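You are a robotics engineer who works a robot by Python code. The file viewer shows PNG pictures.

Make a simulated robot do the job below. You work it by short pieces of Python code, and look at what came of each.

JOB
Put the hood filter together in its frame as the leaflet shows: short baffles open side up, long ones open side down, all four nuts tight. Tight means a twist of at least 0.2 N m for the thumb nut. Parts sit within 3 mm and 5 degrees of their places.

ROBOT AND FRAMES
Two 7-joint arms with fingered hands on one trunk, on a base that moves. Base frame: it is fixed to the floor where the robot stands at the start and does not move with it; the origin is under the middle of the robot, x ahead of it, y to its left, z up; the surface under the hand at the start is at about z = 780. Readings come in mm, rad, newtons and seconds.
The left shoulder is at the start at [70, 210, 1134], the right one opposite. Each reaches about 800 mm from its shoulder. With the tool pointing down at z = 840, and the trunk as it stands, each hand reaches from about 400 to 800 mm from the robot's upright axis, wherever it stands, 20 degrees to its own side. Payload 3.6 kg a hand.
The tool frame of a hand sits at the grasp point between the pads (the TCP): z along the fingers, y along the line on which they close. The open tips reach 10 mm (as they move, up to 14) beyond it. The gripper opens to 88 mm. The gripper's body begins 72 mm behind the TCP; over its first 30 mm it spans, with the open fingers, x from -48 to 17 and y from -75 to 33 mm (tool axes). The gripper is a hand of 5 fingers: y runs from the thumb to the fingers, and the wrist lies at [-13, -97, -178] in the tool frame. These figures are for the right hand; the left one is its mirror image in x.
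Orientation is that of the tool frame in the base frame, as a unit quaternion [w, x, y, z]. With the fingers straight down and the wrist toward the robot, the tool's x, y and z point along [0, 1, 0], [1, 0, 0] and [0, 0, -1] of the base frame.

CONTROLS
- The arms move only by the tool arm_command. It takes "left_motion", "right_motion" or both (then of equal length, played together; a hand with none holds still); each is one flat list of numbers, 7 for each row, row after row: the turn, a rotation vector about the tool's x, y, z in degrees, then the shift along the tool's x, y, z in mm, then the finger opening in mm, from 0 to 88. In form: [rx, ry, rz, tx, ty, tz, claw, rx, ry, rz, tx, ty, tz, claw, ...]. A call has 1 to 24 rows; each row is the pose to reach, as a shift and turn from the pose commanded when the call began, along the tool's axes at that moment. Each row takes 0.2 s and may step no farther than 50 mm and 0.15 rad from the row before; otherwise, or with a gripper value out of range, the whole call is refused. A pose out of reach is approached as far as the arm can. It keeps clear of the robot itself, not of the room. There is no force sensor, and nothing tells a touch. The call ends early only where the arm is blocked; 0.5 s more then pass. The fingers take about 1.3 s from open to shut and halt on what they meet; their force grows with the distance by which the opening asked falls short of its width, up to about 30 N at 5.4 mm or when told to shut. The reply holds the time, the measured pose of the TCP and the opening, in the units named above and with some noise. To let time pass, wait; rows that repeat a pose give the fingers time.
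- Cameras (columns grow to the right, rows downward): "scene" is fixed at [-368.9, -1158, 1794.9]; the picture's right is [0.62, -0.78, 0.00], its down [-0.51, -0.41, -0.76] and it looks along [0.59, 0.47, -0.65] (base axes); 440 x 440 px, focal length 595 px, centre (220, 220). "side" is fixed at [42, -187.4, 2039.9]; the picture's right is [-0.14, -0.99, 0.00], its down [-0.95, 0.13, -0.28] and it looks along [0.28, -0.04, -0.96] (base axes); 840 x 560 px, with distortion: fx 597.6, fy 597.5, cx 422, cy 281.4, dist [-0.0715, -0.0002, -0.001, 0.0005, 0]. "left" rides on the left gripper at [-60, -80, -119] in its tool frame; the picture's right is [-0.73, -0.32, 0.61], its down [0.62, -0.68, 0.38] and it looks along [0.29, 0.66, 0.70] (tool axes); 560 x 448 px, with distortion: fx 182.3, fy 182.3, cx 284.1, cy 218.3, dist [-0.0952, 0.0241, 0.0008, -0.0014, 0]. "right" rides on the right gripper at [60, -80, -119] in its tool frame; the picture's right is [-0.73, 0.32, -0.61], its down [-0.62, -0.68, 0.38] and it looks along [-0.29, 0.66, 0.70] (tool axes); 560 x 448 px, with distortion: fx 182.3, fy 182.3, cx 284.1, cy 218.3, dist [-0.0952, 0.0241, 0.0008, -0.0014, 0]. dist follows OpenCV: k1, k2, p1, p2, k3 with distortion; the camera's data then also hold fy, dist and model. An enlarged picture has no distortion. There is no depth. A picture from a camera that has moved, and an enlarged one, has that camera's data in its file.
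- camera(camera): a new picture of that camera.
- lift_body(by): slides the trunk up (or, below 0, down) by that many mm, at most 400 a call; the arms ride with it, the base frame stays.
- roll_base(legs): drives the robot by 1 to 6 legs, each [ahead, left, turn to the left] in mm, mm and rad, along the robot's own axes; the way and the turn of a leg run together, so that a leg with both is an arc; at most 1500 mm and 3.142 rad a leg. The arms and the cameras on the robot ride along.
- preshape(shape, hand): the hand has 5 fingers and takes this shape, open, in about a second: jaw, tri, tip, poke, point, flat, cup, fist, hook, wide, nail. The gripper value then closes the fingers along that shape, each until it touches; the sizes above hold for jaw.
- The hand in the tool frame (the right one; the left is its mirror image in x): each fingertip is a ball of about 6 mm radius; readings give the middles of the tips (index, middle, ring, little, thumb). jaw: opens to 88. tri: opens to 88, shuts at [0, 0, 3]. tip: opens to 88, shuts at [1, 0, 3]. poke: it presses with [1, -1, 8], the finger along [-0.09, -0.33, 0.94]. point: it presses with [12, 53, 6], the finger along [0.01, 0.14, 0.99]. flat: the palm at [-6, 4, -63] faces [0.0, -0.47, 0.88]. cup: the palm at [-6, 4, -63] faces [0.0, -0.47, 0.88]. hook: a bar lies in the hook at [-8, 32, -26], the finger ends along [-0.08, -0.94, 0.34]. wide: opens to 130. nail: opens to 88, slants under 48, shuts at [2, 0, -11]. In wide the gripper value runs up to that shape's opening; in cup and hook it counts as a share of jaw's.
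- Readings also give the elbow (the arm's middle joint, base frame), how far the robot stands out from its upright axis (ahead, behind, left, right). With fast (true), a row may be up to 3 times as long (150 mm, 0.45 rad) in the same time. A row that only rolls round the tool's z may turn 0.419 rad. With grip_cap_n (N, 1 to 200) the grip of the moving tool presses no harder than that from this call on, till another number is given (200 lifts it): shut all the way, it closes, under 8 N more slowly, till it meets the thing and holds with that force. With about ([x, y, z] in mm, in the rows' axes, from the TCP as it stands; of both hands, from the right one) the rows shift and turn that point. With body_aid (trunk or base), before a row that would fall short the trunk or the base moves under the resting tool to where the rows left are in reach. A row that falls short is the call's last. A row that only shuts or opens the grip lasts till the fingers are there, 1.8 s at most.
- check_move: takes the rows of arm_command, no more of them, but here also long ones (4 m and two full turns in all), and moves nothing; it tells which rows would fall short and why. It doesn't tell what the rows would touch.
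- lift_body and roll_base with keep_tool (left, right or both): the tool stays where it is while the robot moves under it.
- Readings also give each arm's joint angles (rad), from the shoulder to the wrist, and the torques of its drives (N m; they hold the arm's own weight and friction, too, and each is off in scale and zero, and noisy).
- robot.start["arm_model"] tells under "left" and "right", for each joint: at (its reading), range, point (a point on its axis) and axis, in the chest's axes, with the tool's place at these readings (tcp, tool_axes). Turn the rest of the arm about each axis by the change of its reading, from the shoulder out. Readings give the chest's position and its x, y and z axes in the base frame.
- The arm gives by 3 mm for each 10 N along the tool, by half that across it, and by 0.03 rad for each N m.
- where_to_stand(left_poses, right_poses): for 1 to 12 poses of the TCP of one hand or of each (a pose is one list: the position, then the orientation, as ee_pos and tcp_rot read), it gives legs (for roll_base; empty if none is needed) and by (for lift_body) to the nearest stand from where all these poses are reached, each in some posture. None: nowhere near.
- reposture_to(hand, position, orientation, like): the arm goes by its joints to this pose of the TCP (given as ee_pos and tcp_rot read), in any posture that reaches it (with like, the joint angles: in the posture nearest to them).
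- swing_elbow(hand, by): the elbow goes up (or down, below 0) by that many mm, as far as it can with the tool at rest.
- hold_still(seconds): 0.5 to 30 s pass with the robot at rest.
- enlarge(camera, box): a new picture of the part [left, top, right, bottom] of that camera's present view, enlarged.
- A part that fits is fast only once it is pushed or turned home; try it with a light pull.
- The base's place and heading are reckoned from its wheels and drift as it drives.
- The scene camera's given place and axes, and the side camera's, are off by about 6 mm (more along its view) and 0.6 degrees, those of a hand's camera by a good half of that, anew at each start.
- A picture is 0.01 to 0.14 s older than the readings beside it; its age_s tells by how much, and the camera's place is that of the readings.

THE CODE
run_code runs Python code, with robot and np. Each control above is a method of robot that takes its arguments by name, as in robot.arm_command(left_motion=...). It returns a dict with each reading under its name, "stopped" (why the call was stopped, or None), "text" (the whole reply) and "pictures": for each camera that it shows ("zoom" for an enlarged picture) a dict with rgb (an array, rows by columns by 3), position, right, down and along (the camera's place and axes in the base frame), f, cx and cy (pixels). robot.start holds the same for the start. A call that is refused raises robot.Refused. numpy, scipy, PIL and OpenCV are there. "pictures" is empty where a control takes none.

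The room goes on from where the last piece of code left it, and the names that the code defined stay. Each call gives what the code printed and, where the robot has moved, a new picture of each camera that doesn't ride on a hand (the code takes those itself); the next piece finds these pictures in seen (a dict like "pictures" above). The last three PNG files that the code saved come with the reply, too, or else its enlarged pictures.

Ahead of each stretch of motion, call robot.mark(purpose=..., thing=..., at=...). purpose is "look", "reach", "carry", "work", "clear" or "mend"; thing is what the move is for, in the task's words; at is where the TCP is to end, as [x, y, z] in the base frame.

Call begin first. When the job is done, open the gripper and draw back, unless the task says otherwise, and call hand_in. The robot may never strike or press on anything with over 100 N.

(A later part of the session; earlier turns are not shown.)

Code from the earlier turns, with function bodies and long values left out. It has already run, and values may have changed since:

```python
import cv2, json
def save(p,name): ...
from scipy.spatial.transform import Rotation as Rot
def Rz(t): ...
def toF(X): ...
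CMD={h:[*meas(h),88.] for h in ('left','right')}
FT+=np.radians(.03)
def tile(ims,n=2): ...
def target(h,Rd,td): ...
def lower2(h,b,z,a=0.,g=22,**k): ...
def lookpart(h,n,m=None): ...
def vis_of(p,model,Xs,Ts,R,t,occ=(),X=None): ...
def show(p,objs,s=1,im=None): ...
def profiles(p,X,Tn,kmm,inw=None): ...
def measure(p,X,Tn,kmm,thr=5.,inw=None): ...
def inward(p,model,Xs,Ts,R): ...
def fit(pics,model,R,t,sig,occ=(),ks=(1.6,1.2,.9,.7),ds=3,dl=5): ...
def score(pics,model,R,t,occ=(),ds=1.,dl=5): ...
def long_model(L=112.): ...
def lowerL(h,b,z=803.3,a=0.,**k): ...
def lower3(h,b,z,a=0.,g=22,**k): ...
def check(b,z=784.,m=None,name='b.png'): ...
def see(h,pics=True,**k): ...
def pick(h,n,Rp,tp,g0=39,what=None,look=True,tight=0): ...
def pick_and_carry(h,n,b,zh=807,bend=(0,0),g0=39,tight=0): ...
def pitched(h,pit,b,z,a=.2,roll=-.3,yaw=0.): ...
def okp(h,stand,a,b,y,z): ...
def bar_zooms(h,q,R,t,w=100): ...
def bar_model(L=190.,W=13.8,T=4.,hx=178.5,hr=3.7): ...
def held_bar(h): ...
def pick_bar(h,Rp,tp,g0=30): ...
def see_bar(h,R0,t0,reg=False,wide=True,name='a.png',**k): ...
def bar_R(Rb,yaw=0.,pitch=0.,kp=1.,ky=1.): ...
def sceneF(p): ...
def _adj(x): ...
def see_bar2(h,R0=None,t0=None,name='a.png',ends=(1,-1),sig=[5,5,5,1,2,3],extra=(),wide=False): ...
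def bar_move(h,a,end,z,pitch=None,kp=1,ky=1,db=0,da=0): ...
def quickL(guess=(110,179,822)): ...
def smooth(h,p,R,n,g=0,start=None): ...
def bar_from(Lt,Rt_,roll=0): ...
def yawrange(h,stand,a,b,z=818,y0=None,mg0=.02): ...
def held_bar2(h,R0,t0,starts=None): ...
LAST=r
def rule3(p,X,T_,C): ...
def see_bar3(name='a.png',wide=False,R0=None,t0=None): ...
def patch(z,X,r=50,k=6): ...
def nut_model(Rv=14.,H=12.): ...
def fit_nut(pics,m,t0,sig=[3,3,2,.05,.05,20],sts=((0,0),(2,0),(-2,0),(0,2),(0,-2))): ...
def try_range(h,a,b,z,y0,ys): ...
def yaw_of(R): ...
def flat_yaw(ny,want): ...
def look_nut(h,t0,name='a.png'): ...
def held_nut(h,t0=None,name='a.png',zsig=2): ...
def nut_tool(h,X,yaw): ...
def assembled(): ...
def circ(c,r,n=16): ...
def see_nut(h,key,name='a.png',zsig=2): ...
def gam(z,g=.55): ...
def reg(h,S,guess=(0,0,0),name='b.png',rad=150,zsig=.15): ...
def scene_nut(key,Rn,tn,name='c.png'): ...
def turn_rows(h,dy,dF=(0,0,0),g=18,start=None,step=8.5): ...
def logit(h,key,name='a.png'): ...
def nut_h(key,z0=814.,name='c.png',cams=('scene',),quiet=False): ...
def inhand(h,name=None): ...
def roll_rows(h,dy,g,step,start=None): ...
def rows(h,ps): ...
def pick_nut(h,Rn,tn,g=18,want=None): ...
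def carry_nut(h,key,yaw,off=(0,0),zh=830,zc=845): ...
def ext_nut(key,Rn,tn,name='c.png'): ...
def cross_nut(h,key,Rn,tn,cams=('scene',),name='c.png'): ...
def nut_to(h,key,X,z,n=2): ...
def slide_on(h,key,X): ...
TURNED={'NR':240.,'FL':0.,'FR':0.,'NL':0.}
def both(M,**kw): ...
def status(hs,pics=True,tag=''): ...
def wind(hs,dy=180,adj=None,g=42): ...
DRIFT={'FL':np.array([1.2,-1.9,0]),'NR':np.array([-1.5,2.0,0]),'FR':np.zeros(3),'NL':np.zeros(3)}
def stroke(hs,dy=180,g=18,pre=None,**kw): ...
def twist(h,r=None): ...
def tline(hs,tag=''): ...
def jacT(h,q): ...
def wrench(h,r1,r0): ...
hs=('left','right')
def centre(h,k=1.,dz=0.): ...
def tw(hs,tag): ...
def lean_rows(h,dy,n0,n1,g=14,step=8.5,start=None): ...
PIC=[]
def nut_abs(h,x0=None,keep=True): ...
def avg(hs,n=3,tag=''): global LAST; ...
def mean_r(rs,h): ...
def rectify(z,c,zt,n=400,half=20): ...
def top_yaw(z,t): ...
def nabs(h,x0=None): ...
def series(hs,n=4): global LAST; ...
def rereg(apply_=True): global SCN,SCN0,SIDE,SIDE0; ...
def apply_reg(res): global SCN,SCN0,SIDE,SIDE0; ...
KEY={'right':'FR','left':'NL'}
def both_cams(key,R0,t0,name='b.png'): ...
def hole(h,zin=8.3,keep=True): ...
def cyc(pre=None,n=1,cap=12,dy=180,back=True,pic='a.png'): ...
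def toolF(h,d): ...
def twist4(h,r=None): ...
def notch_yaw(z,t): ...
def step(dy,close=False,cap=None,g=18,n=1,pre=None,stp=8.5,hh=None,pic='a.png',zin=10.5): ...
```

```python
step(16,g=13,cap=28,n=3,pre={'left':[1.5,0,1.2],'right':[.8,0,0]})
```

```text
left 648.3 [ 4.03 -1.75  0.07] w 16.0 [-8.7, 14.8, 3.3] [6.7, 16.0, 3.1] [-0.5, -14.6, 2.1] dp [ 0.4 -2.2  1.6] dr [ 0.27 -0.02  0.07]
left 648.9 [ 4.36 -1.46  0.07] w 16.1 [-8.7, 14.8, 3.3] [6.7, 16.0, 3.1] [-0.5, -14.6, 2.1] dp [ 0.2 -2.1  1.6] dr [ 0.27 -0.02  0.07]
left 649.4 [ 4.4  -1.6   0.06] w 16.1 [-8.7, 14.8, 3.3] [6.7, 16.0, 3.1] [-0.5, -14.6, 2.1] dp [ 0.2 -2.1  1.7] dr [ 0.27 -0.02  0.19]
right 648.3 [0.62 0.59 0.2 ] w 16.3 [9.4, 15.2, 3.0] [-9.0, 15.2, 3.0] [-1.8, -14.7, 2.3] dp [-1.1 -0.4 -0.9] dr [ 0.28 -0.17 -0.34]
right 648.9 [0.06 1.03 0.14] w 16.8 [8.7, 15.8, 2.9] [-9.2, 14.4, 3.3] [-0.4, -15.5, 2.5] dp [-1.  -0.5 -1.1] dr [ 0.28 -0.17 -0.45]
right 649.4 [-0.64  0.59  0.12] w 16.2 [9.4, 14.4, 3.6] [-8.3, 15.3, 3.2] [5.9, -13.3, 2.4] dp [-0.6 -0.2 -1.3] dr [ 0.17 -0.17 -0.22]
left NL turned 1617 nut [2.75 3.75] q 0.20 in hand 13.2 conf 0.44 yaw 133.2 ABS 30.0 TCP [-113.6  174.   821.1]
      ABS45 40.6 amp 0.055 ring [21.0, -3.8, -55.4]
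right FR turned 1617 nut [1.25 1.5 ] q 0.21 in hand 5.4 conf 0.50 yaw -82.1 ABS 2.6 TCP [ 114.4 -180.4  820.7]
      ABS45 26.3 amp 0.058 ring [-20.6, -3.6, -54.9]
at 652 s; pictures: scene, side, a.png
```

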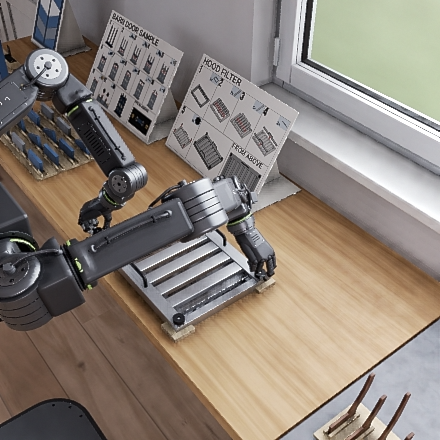

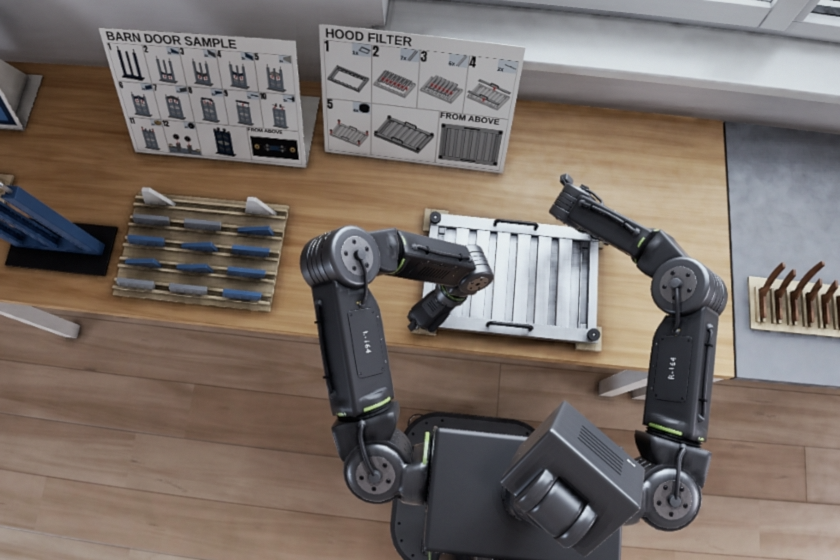

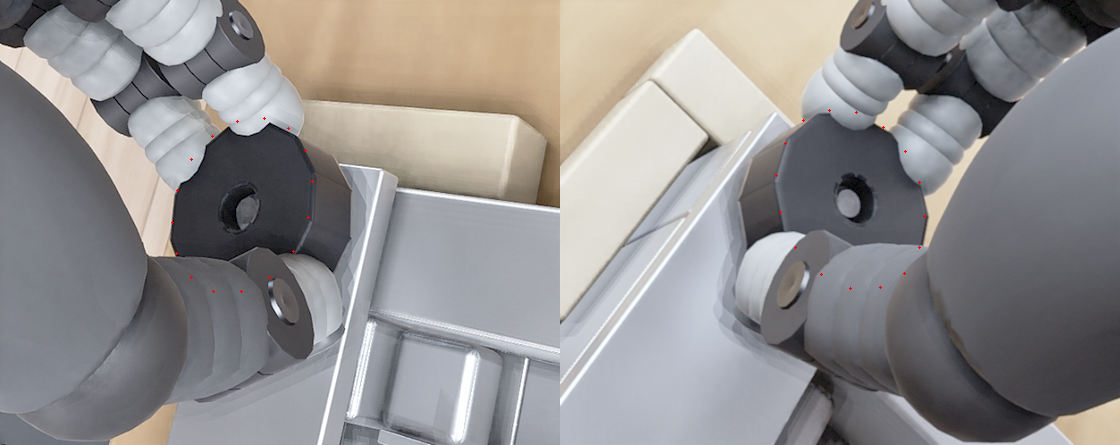

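```python
h='right';p0,R0,_=CMD[h];p1=p0+Rz(FT)@(-DRIFT['FR']*80/180)
M={'right':[(p0,R0,40),(p1,R0,40)]+roll_rows(h,80,40,16,start=(p1,R0,40))}
M['left']=[tuple(CMD['left'])]*4+turn_rows('left',-24,toolF('left',[-1.5,.5,0]),g=13,step=8.1);TURNED['NL']+=24
both(M);series(hs,3)
o=[hole(h,10.5) for h in hs];save(tile([k[1] for k in o],2),'a.png')
```

```text
left 657.2 [-0.76 -0.29  0.22] w 16.3 [-7.3, 15.9, 4.1] [8.0, 14.4, 2.2] [-6.7, -14.2, 1.6] dp [ 0.8 -3.2  1.9] dr [ 0.06  0.12 -0.45]
left 657.8 [0.49 0.09 0.25] w 16.3 [-7.1, 15.4, 3.6] [7.8, 15.0, 3.7] [-6.7, -14.2, 1.6] dp [ 0.3 -3.1  1.9] dr [-0.05  0.   -0.45]
left 658.3 [1.51 0.09 0.3 ] w 16.0 [-7.1, 15.4, 3.6] [6.9, 15.2, 3.0] [-5.0, -14.7, 2.5] dp [ 0.2 -3.   1.8] dr [-0.05  0.   -0.45]
right 657.2 [ 0.32 -0.3  -0.03] w 40.0 [7.7, 26.4, 3.9] [-7.4, 25.7, 4.5] [0.1, -27.1, 3.3] dp [-1.9 -0.6 -0.9] dr [-0.08 -0.08  0.01]
right 657.8 [0.11 0.07 0.02] w 40.0 [7.7, 26.4, 3.9] [-7.4, 25.7, 4.5] [0.1, -27.1, 3.3] dp [-2.1 -0.5 -0.5] dr [-0.05  0.08  0.17]
right 658.3 [0.16 0.12 0.01] w 40.0 [7.7, 26.4, 3.9] [-7.4, 25.7, 4.5] [0.1, -27.1, 3.3] dp [-2.1 -0.5 -0.5] dr [-0.05  0.08  0.17]
left NL turned 1641 nut [1.75 3.  ] q 0.18 in hand 22.5 conf 0.51 yaw 109.6 ABS 27.1 TCP [-113.7  173.4  822.3]
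right FR turned 1617 nut [ 0.   -0.75] q 0.35 in hand 24.8 conf 0.62 yaw -2.3 ABS 2.9 TCP [ 115.3 -180.6  820.2]
at 658 s; pictures: scene, side, a.png
```

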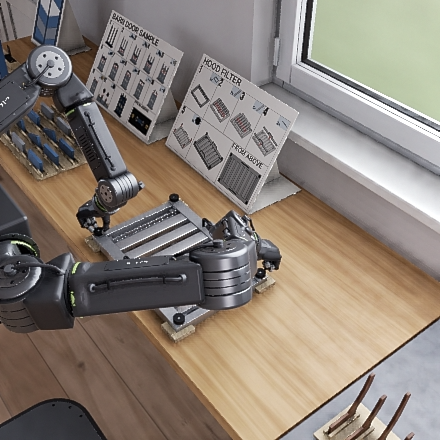

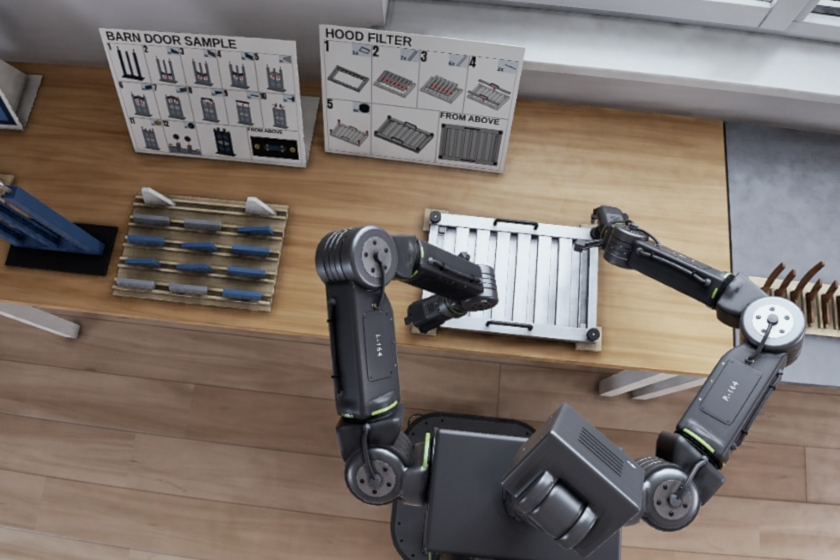

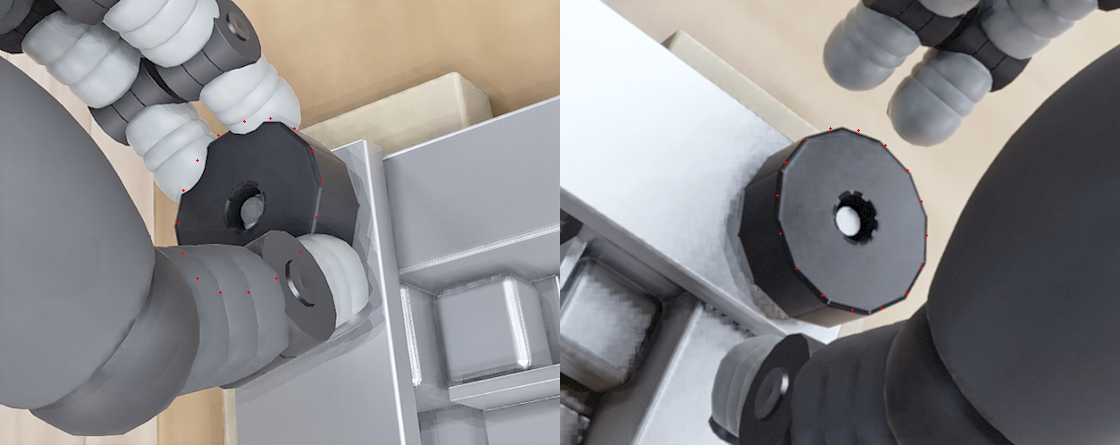

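```python
h='right';p0,R0,_=CMD[h];p1=p0+R0@[-1.6,-1.8,-.7]
M={'right':[(p1,R0,40),(p1,R0,13)]+turn_rows(h,-32,DRIFT['FR']*32/180,g=13,start=(p1,R0,13),step=8.1)};TURNED['FR']+=32
M['left']=[(CMD['left'][0],CMD['left'][1],42)]
both(M,grip_cap_n=28);series(hs,3)
o=[hole(h,10.5) for h in hs];save(tile([k[1] for k in o],2),'a.png')
```

```text
left 661.6 [0.19 0.06 0.05] w 42.1 [-7.6, 27.5, 3.4] [7.9, 27.4, 3.1] [0.4, -27.4, 3.1] dp [ 1.  -2.7  1.8] dr [-0.04 -0.11  0.12]
left 662.1 [ 0.03 -0.07  0.01] w 42.1 [-7.6, 27.5, 3.4] [7.9, 27.4, 3.1] [0.4, -27.4, 3.1] dp [ 0.7 -2.9  2.1] dr [-0.04 -0.11  0.12]
left 662.7 [-0.02 -0.05  0.  ] w 42.1 [-7.6, 27.5, 3.4] [7.9, 27.4, 3.1] [0.4, -27.4, 3.1] dp [ 0.8 -2.9  2. ] dr [-0.04 -0.11  0.12]
right 661.6 [ 1.95 -0.98  0.14] w 16.2 [7.5, 15.0, 3.9] [-8.3, 13.9, 3.1] [-3.1, -14.1, 2.2] dp [-3.2 -0.1 -1.2] dr [-0.11  0.05 -0.29]
right 662.1 [ 1.64 -1.    0.16] w 16.2 [7.5, 15.0, 3.9] [-8.3, 13.9, 3.1] [-3.1, -14.1, 2.2] dp [-2.9 -0.1 -1.3] dr [-0.11  0.05 -0.29]
right 662.7 [ 1.98 -1.16  0.16] w 15.7 [6.3, 15.8, 3.5] [-8.3, 13.9, 3.1] [-2.6, -15.5, 2.5] dp [-3.  -0.2 -1.4] dr [-0.11  0.05 -0.4 ]
left NL turned 1641 nut [2.5 4.5] q 0.32 in hand 23.0 conf 0.65 yaw 109.3 ABS 26.3 TCP [-113.6  172.9  821.3]
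right FR turned 1649 nut [ 5.25 -1.25] q 0.27 in hand 23.4 conf 0.42 yaw -33.6 ABS 3.0 TCP [ 113.8 -183.1  822.1]
at 663 s; pictures: scene, side, a.png
```

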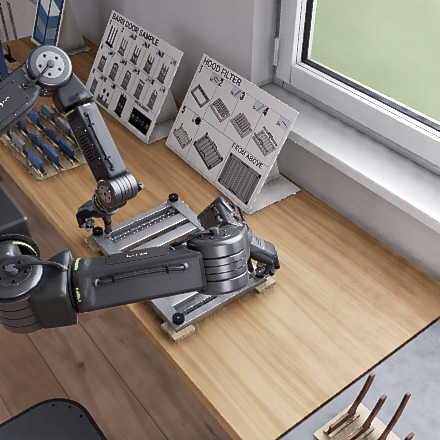

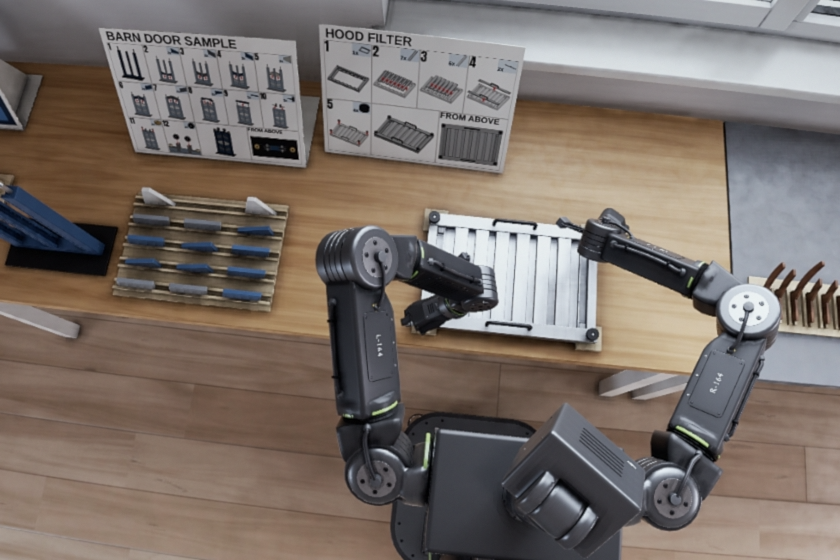

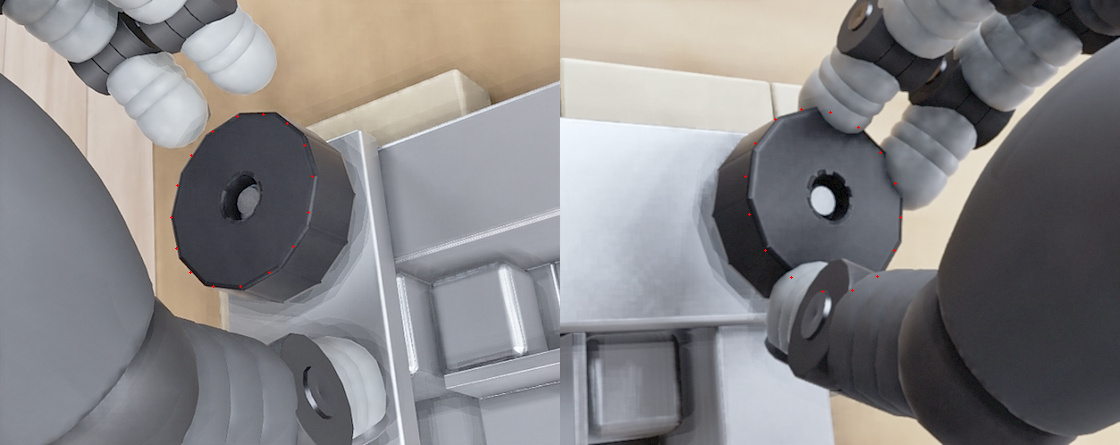

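```python
ims=[]
for k in [p for p in PIC if p[0]=='right'][-4:]+[p for p in PIC if p[0]=='left'][-4:]:
    im=rectify(gam(k[2]),k[4],k[4][2]-10.4,half=8);Mx=cv2.getRotationMatrix2D((200,200),k[5],1.);im=cv2.warpAffine(im,Mx,(400,400));ims.append(im)
    y,c=top_yaw(k[2],k[4]);n,a=notch_yaw(k[2],k[4]);print(k[0],k[1],'yaw %.0f'%k[5],'ABS30 %.1f'%((k[5]-y)%30),'ABS45 %.1f'%((k[5]-n)%45),'amp %.3f'%a)
save(tile(ims,4),'a.png');nut_h('FR',811,name='b.png',cams=('scene','side'))
```

```text
right 646.9 yaw -66 ABS30 12.4 ABS45 36.3 amp 0.064
right 649.4 yaw -82 ABS30 2.6 ABS45 26.3 amp 0.058
right 658.3 yaw -2 ABS30 2.9 ABS45 14.1 amp 0.147
right 662.7 yaw -34 ABS30 3.0 ABS45 11.4 amp 0.089
left 646.9 yaw 149 ABS30 16.5 ABS45 21.3 amp 0.044
left 649.4 yaw 133 ABS30 30.0 ABS45 40.6 amp 0.055
left 658.3 yaw 110 ABS30 27.1 ABS45 22.1 amp 0.060
left 662.7 yaw 109 ABS30 26.3 ABS45 38.8 amp 0.050
FR height [ 114.299 -178.499  809.292] yaw 27.8 [0.212 0.209 0.205 0.198] [809.292 809.478 809.698 810.662] 23 0.22
at 663 s; pictures: a.png, b.png
```

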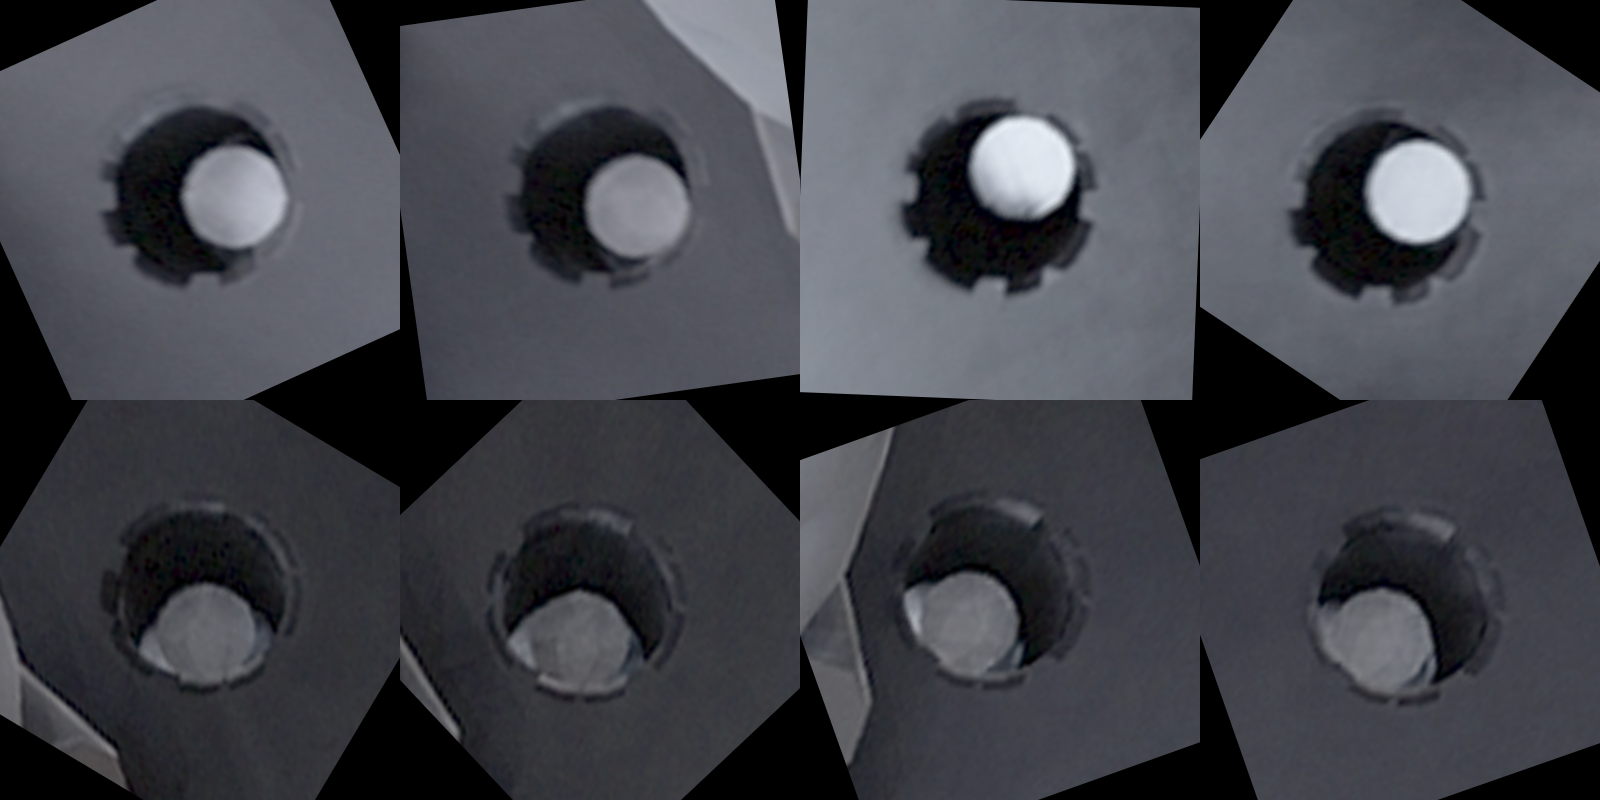

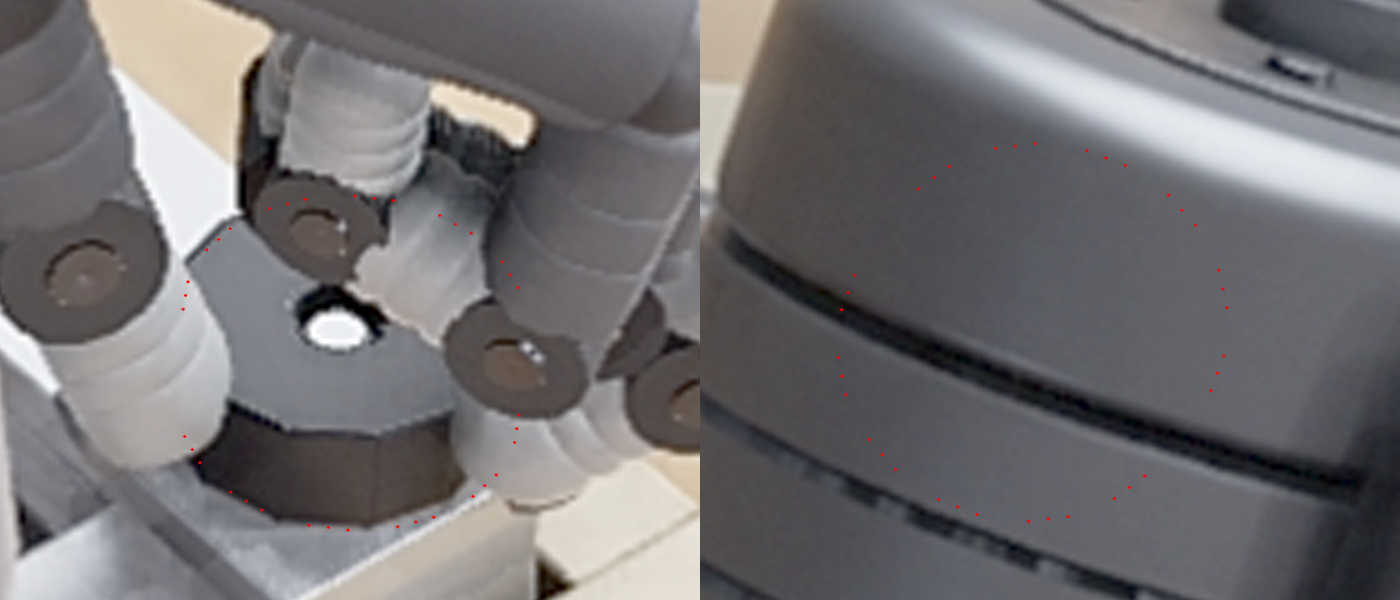

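```python
step(16,g=13,n=3,hh=('right',),pre={'right':[1.,0,1.3]})
```

```text
right 664.0 [ 4.36 -2.67  0.14] w 16.3 [6.3, 15.8, 3.5] [-8.4, 13.0, 3.3] [0.1, -15.3, 1.7] dp [-2.6  0.8 -1.3] dr [-0.14  0.29 -0.33]
right 664.6 [ 4.94 -3.08  0.06] w 16.6 [6.2, 17.2, 4.2] [-8.4, 11.8, 3.5] [2.1, -14.7, 2.2] dp [-2.7  0.9 -1.2] dr [-0.09  0.07 -0.19]
right 665.2 [ 6.12 -2.29 -0.06] w 14.5 [11.0, 14.2, 2.6] [-9.2, 11.0, 2.9] [2.8, -12.6, 1.7] dp [-3.8  0.1 -1. ] dr [-0.09  0.07  0.04]
right FR turned 1665 nut [ 5.75 -0.75] q 0.22 in hand 6.2 conf 0.46 yaw -50.0 ABS 3.8 TCP [ 112.9 -181.3  821.7]
      ABS45 27.3 amp 0.044 ring [-21.0, -3.6, -55.2]
at 666 s; pictures: scene, side, a.png
```

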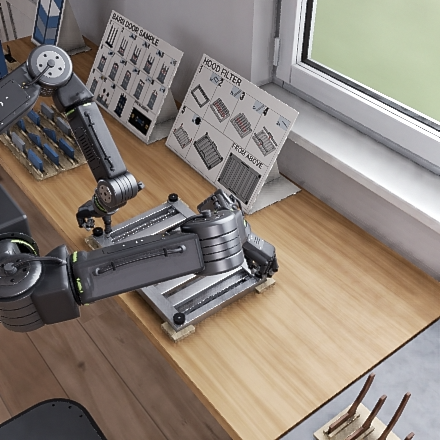

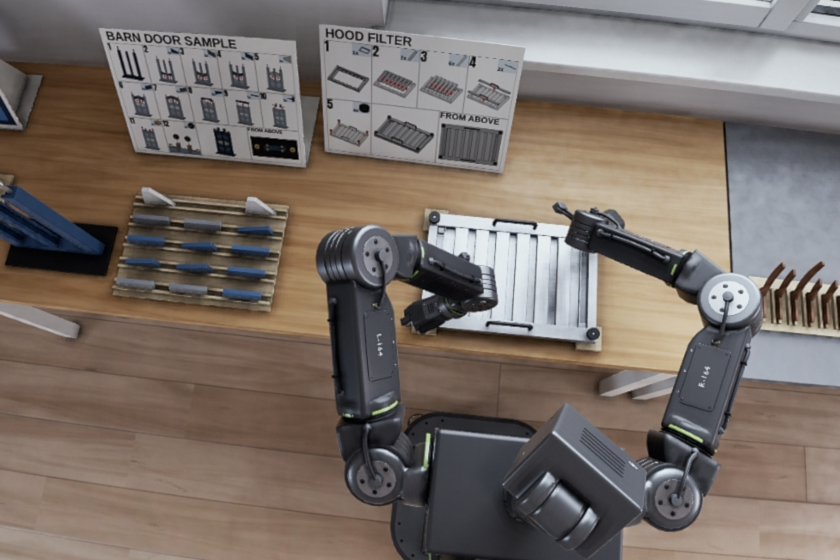

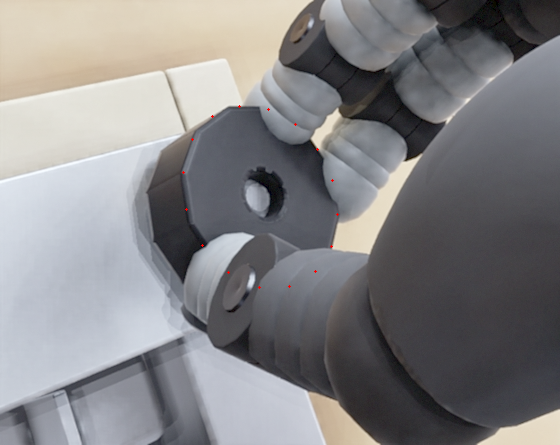

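```python
h='right';p0,R0,_=CMD[h];p1=p0+R0@[1.,0,0]+Rz(FT)@(-DRIFT['FR']*38/180)
both({h:[(p0,R0,38),(p1,R0,38)]+roll_rows(h,38.5,38,20,start=(p1,R0,38))});series((h,),1)
t,im=hole(h,10.);save(im,'a.png');nut_h('FR',811,name='b.png',cams=('scene','side'));print(toF(CMD[h][0]))
```

```text
right 671.2 [ 0.37  0.08 -0.04] w 38.1 [6.8, 25.6, 4.0] [-7.0, 24.8, 2.5] [-0.6, -26.1, 1.4] dp [ 0.   0.1 -1. ] dr [ 0.19  0.36 -0.11]
right FR turned 1665 nut [1.  0.5] q 0.34 in hand 14.9 conf 0.63 yaw -11.6 ABS 3.5 TCP [ 114.7 -180.8  821.5]
FR height [ 114.29  -178.497  810.293] yaw 2.4 [0.544 0.541 0.539 0.536] [810.293 810.211 810.287 810.31 ] 62 0.23
[ 114.56  -179.685  820.77 ]
at 671 s; pictures: scene, side, a.png, b.png
```

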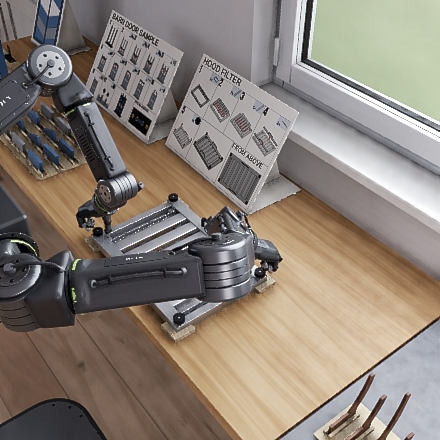

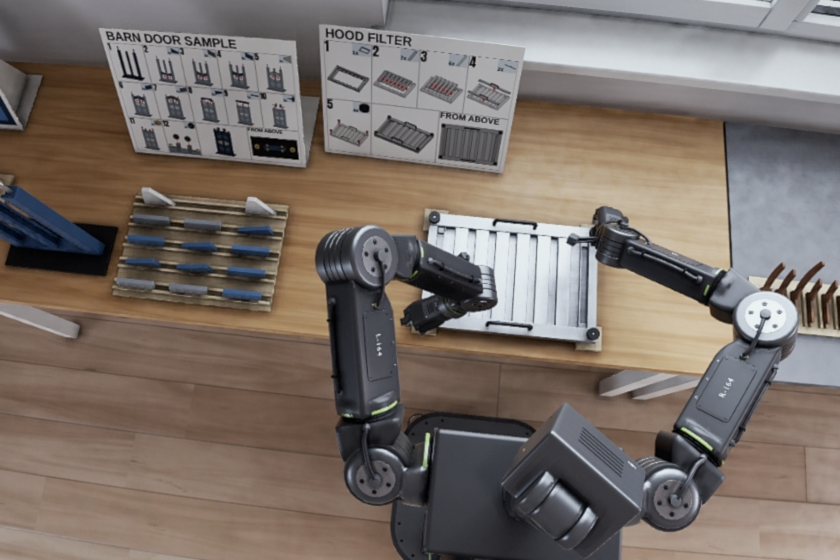

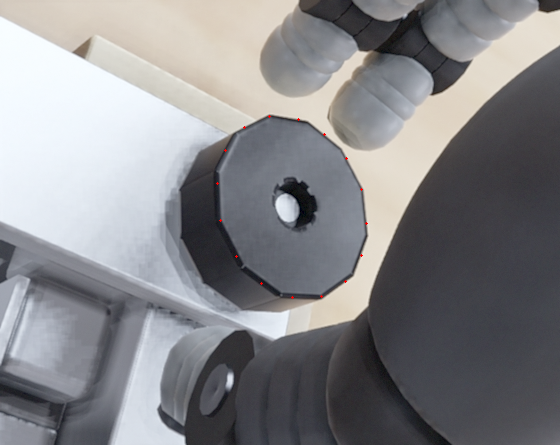

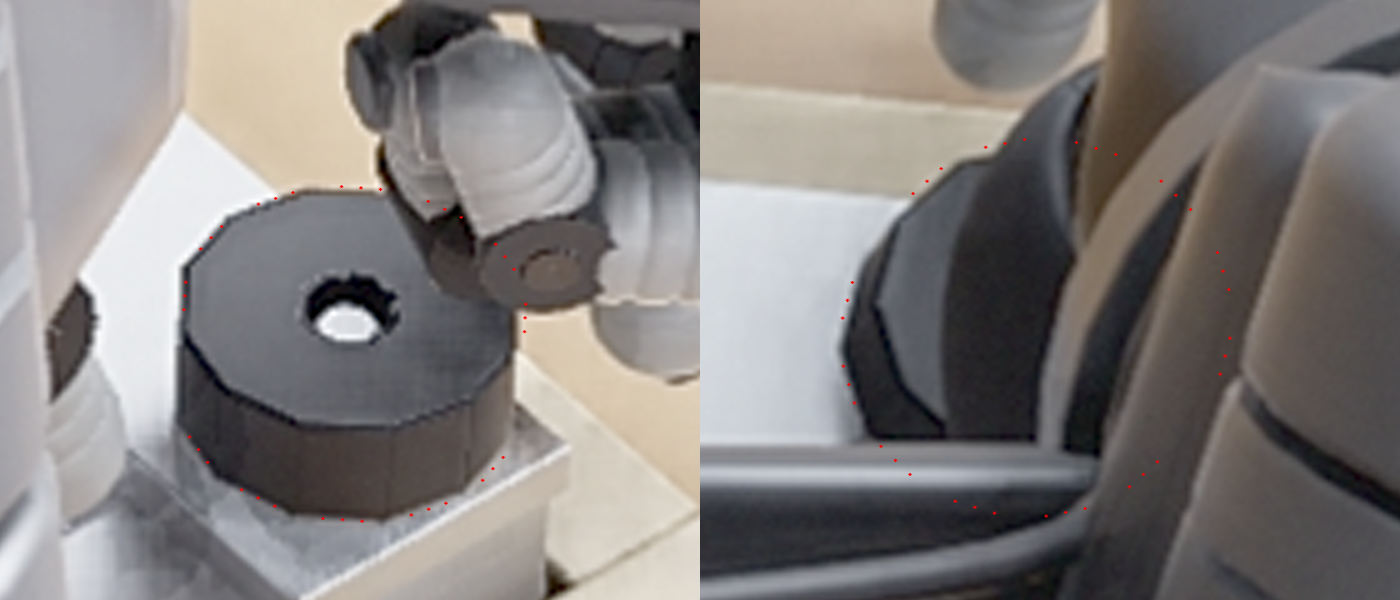

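```python
def twist_it(pre,dy=20,cap=28,g=13,n=3,zin=10.):
    M={}
    for h,d in pre.items():
        p0,R0,_=CMD[h];p1=p0+R0@np.array(d,float);M[h]=[(p1,R0,CMD[h][2]),(p1,R0,g)]+roll_rows(h,-dy,g,7,start=(p1,R0,g));TURNED[KEY[h]]+=dy
    both(M,grip_cap_n=cap);series(tuple(pre),n)
    o=[hole(h,zin) for h in pre];save(tile([k[1] for k in o],len(o)),'a.png')
twist_it({'right':[-.4,1.1,1.]})
```

```text
right 673.2 [-2.01  0.95  0.08] w 16.8 [8.3, 11.5, 0.9] [-6.8, 16.1, 2.5] [-2.2, -16.1, 1.7] dp [ 0.5 -0.8 -1.5] dr [ 0.05  0.24 -0.26]
right 673.8 [-1.57  1.52  0.13] w 17.5 [7.3, 11.8, 3.1] [-8.0, 16.4, 3.5] [-1.8, -15.1, 2.6] dp [ 0.8 -1.  -1.5] dr [ 0.05  0.24 -0.26]
right 674.4 [-1.13  1.21  0.11] w 16.8 [8.3, 12.5, 3.1] [-6.6, 16.3, 3.1] [-0.6, -15.3, 1.8] dp [ 0.5 -0.8 -1.6] dr [ 0.05  0.24 -0.26]
right FR turned 1685 nut [-1.75  0.25] q 0.23 in hand 25.6 conf 0.42 yaw -31.3 ABS 3.1 TCP [ 114.5 -180.2  820.4]
at 675 s; pictures: scene, side, a.png
```

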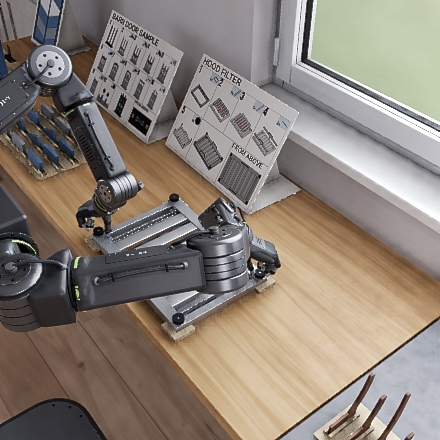

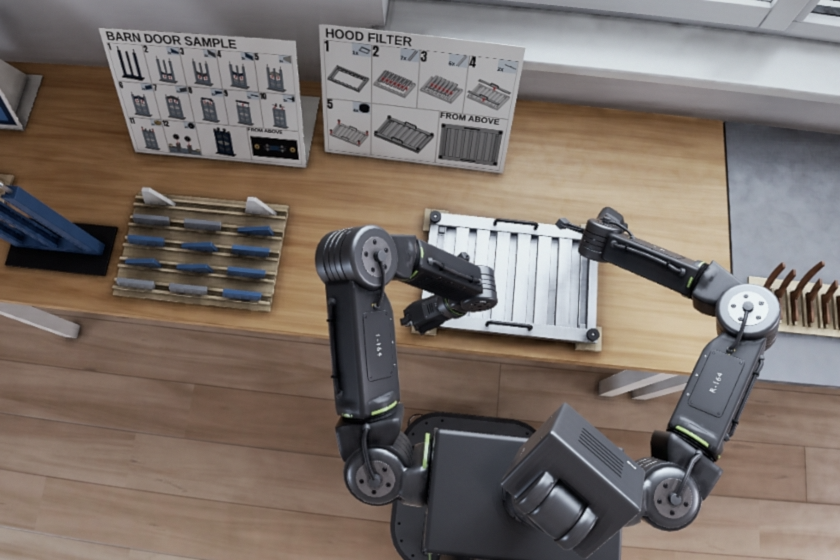

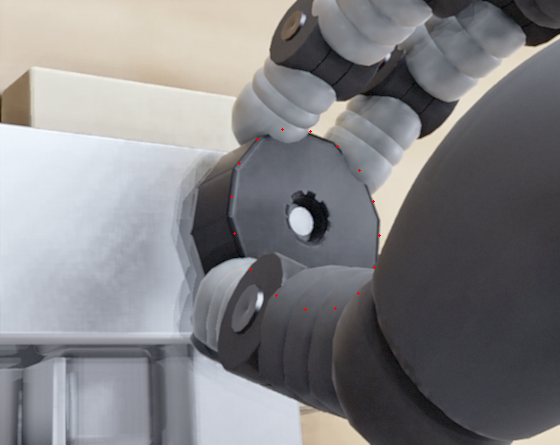

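```python
h='right';both({h:lean_rows(h,-14,(-3,0),(-.5,0),g=13,step=7)});TURNED['FR']+=14
series((h,),3);t,im=hole(h,10.);save(im,'a.png')
```

```text
right 679.1 [-6.4  -0.16  0.2 ] w 17.3 [6.8, 13.2, 3.5] [-8.1, 16.6, 3.3] [-0.6, -15.3, 1.8] dp [ 2.9 -1.2 -1.7] dr [ 0.14  0.48 -0.44]
right 679.7 [-5.3   0.27  0.15] w 17.3 [6.8, 13.2, 3.5] [-8.4, 15.7, 2.3] [2.6, -14.5, 1.9] dp [ 1.9 -2.2 -1.1] dr [ 0.06  0.34 -0.19]
right 680.2 [-4.55  0.39  0.12] w 17.3 [6.8, 13.2, 3.5] [-7.1, 15.6, 2.0] [2.6, -14.5, 1.9] dp [ 1.5 -2.4 -1.1] dr [ 0.17  0.37 -0.08]
right FR turned 1699 nut [-1.   0.5] q 0.21 in hand 26.8 conf 0.37 yaw -45.4 ABS 17.8 TCP [ 114.4 -180.4  820. ]
at 681 s; pictures: scene, side, a.png
```

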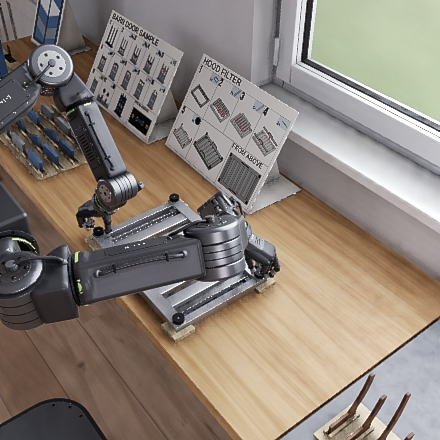

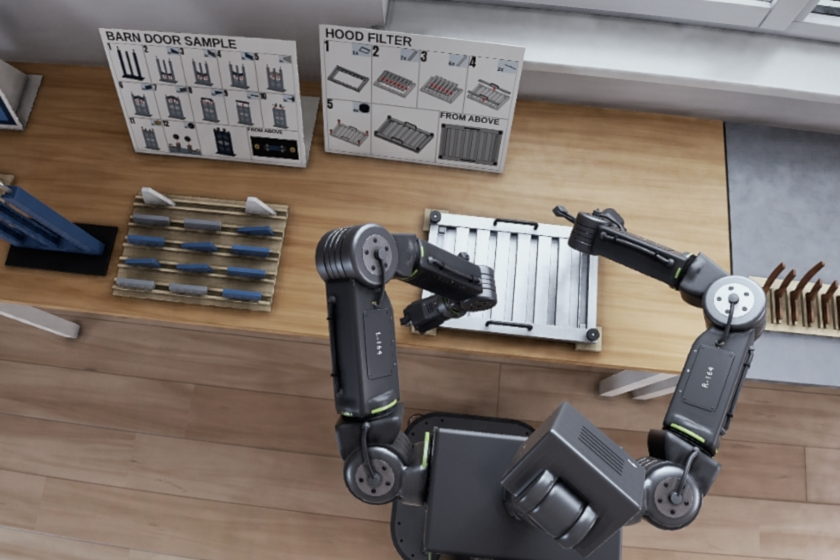

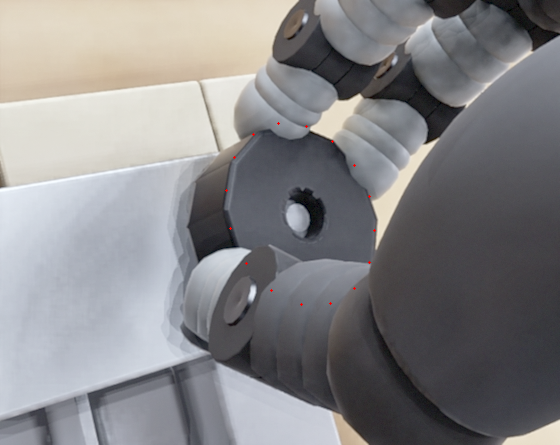

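```python
def notches(h,n=4,name='b.png'):
    ims=[]
    for k in [p for p in PIC if p[0]==h][-n:]:
        im=rectify(gam(k[2]),k[4],k[4][2]-10.4,half=15);ims.append(cv2.warpAffine(im,cv2.getRotationMatrix2D((200,200),k[5],1.),(400,400)))
    save(tile(ims,n),name)
h='right';both({h:lean_rows(h,-14,(-2,0),(.5,0),g=13,step=7)});TURNED['FR']+=14
series((h,),3);t,im=hole(h,10.);save(im,'a.png');notches(h)
```

```text
right 684.9 [-7.29  2.    0.09] w 17.3 [6.5, 11.3, 3.5] [-9.8, 14.5, 1.7] [-2.5, -12.8, 0.8] dp [ 3.1 -1.3 -0.4] dr [ 0.11  0.33 -0.25]
right 685.5 [ 0.46 -0.52 -0.06] w 14.4 [7.2, 13.1, 3.3] [-7.3, 11.8, 1.2] [-1.8, -13.7, 1.9] dp [-2.  -0.7 -1.5] dr [0.03 0.09 0.45]
right 686.0 [ 1.06 -0.47 -0.03] w 15.7 [7.2, 13.1, 3.3] [-7.3, 11.8, 1.2] [-1.0, -12.9, 2.0] dp [-2.3 -0.8 -1.4] dr [0.26 0.12 0.22]
right FR turned 1713 nut [ 4.75 -1.  ] q 0.24 in hand 12.2 conf 0.56 yaw -59.8 ABS 17.9 TCP [ 110.6 -184.1  820.7]
at 686 s; pictures: scene, side, a.png, b.png
```

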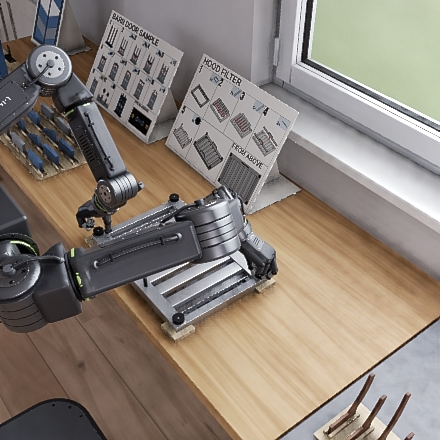

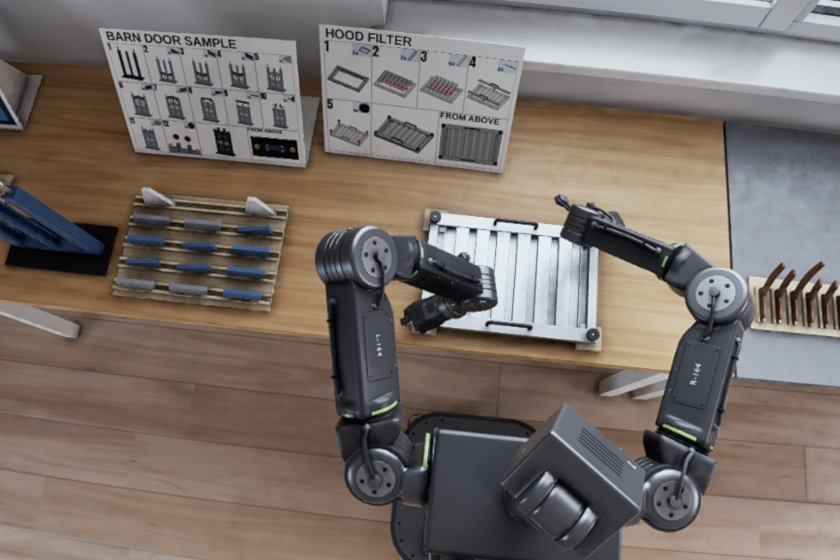

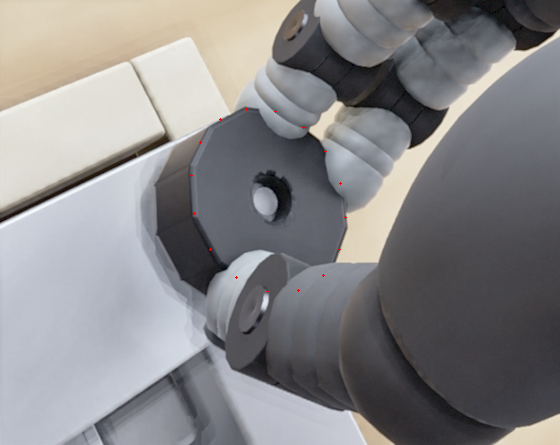

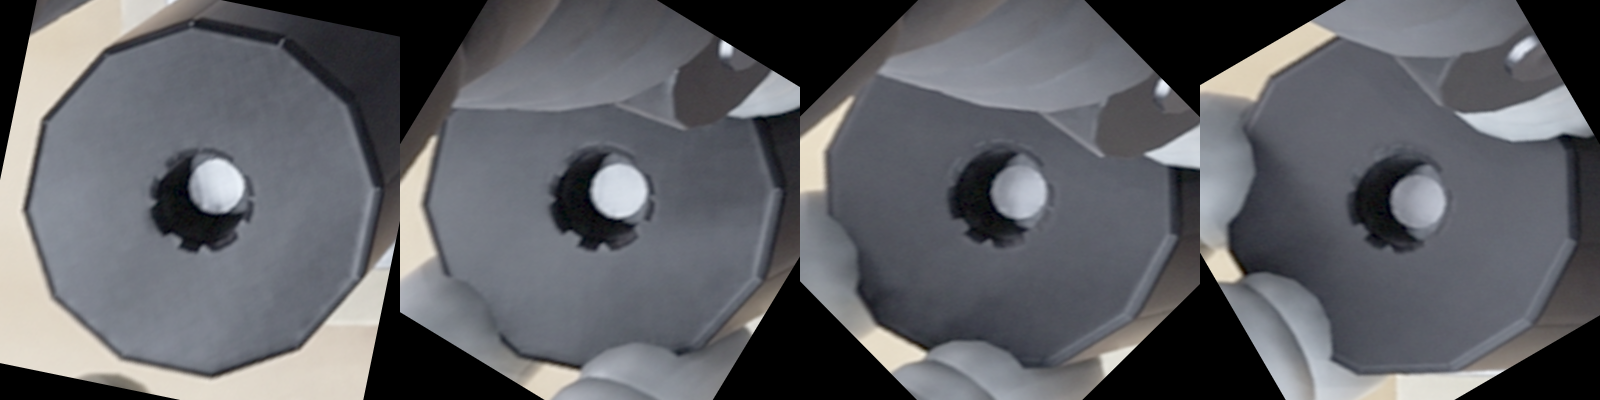

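```python
REF={'right':np.array([2.2,.6]),'left':np.array([.8,3.2])}
M={}
h='right';p0,R0,_=CMD[h];p1=p0+R0@[4.,0,0];M[h]=[(p0,R0,40),(p1,R0,40)]+roll_rows(h,33,40,17,start=(p1,R0,40))
h='left';p0,R0,_=CMD[h];p1=p0+R0@[1.5,1.,0]+Rz(FT)@(-DRIFT['NL']*52/180);M[h]=[(p1,R0,42)]+roll_rows(h,52,42,18,start=(p1,R0,42))
both(M);series(hs,1)
o={h:hole(h,10.) for h in hs};save(tile([o[h][1] for h in hs],2),'a.png');print({h:toF(CMD[h][0]) for h in hs})
```

```text
left 688.2 [-0.13 -0.1  -0.01] w 42.1 [-7.6, 27.5, 3.4] [7.9, 27.4, 3.1] [0.4, -27.4, 3.1] dp [ 1.8 -1.1  2.7] dr [0.11 0.   0.38]
right 688.2 [0.   0.24 0.  ] w 39.7 [7.1, 25.6, 4.3] [-6.7, 25.7, 3.8] [-0.7, -27.1, 2.6] dp [-1.4 -1.  -1.7] dr [0.2  0.44 0.22]
left NL turned 1641 nut [3.  1.5] q 0.33 in hand 15.3 conf 0.54 yaw 161.1 ABS 25.8 TCP [-114.7  175.7  821.2]
right FR turned 1713 nut [ 2.25 -1.25] q 0.35 in hand 16.1 conf 0.63 yaw -26.7 ABS 17.2 TCP [ 114.1 -184.4  820.2]
{'left': array([-114.558,  176.592,  821.89 ]), 'right': array([ 115.436, -182.162,  819.693])}
at 688 s; pictures: scene, side, a.png
```

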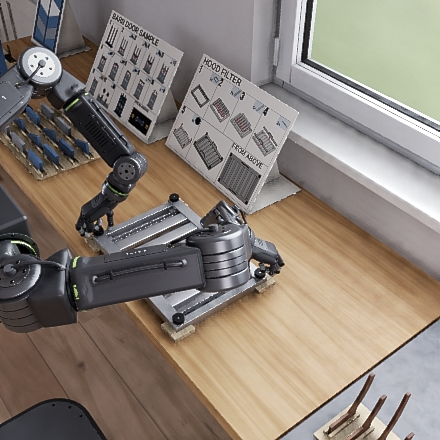

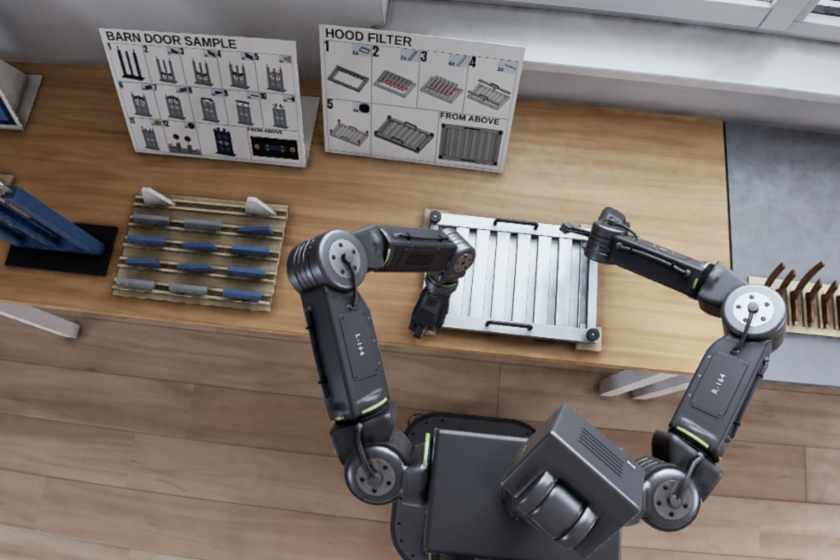

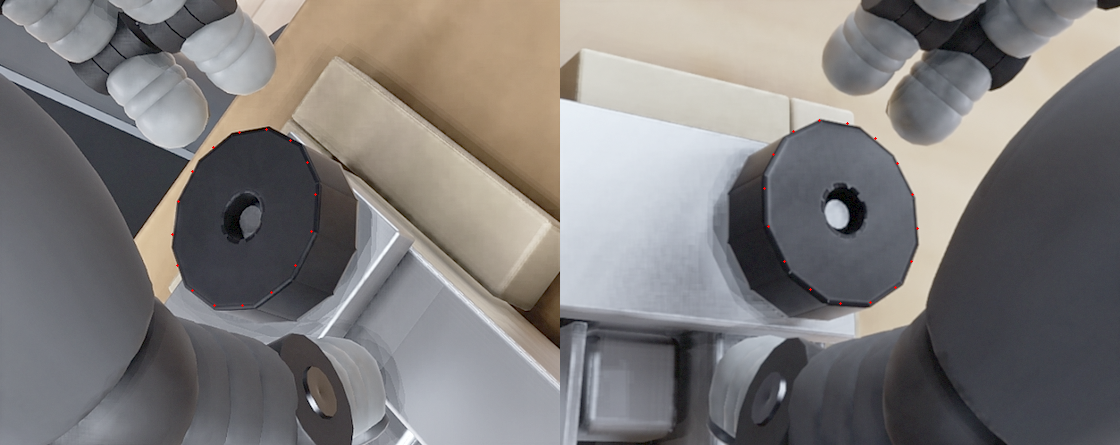

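```python
def punch(o,xn=-3.,lean=4.5,dy=24,cap=28,g=13,dz=None,n=2,nrow=3):
    M={}
    for h in o:
        p0,R0,_=CMD[h];d=np.r_[o[h][0][:2]-REF[h]-[xn,0],(dz or {}).get(h,0)];p1=p0+R0@d;c=p1+R0@[xn,0,0];M[h]=[(p1,R0,CMD[h][2]-4),(p1,R0,g)]
        for k in np.arange(1,nrow+1)/nrow:
            R=R0@Rot.from_rotvec([0,0,np.radians(dy*k)]).as_matrix();M[h].append((c-R@[xn+lean*k**.7,0,0],R,g))
        TURNED[KEY[h]]+=dy
    both(M,grip_cap_n=cap);series(tuple(o),n)
    oo={h:hole(h,10.) for h in o};save(tile([oo[h][1] for h in o],len(o)),'a.png');return oo
oo=punch(o)
```

```text
left 690.2 [-5.4  -0.11 -0.01] w 14.0 [-9.0, 14.1, 4.4] [7.6, 13.1, 2.7] [-0.5, -15.2, 1.8] dp [ 2.1 -0.9  1.7] dr [-0.34  0.05  0.15]
left 690.7 [-4.93 -0.33  0.01] w 16.5 [-9.0, 14.1, 4.4] [7.6, 13.1, 2.7] [-0.9, -15.8, 2.1] dp [ 2.  -0.4  1.7] dr [-0.09  0.    0.15]
right 690.2 [-7.88  1.24  0.23] w 16.9 [8.5, 12.1, 3.2] [-7.2, 17.3, 3.7] [-3.1, -15.0, 0.7] dp [ 2.  -2.8 -0.9] dr [ 0.19  0.37 -0.69]
right 690.7 [-8.05  1.1   0.23] w 17.3 [9.1, 14.0, 2.9] [-8.4, 16.8, 3.0] [-1.8, -14.0, 1.4] dp [ 1.5 -1.1  0. ] dr [ 0.19  0.37 -0.69]
left NL turned 1665 nut [1.75 2.5 ] q 0.25 in hand 22.9 conf 0.41 yaw 137.2 ABS 24.3 TCP [-113.8  173.8  821. ]
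right FR turned 1737 nut [-0.25  2.  ] q 0.22 in hand 22.8 conf 0.50 yaw -49.9 ABS 17.2 TCP [ 114.1 -179.3  821. ]
at 691 s; pictures: scene, side, a.png
```

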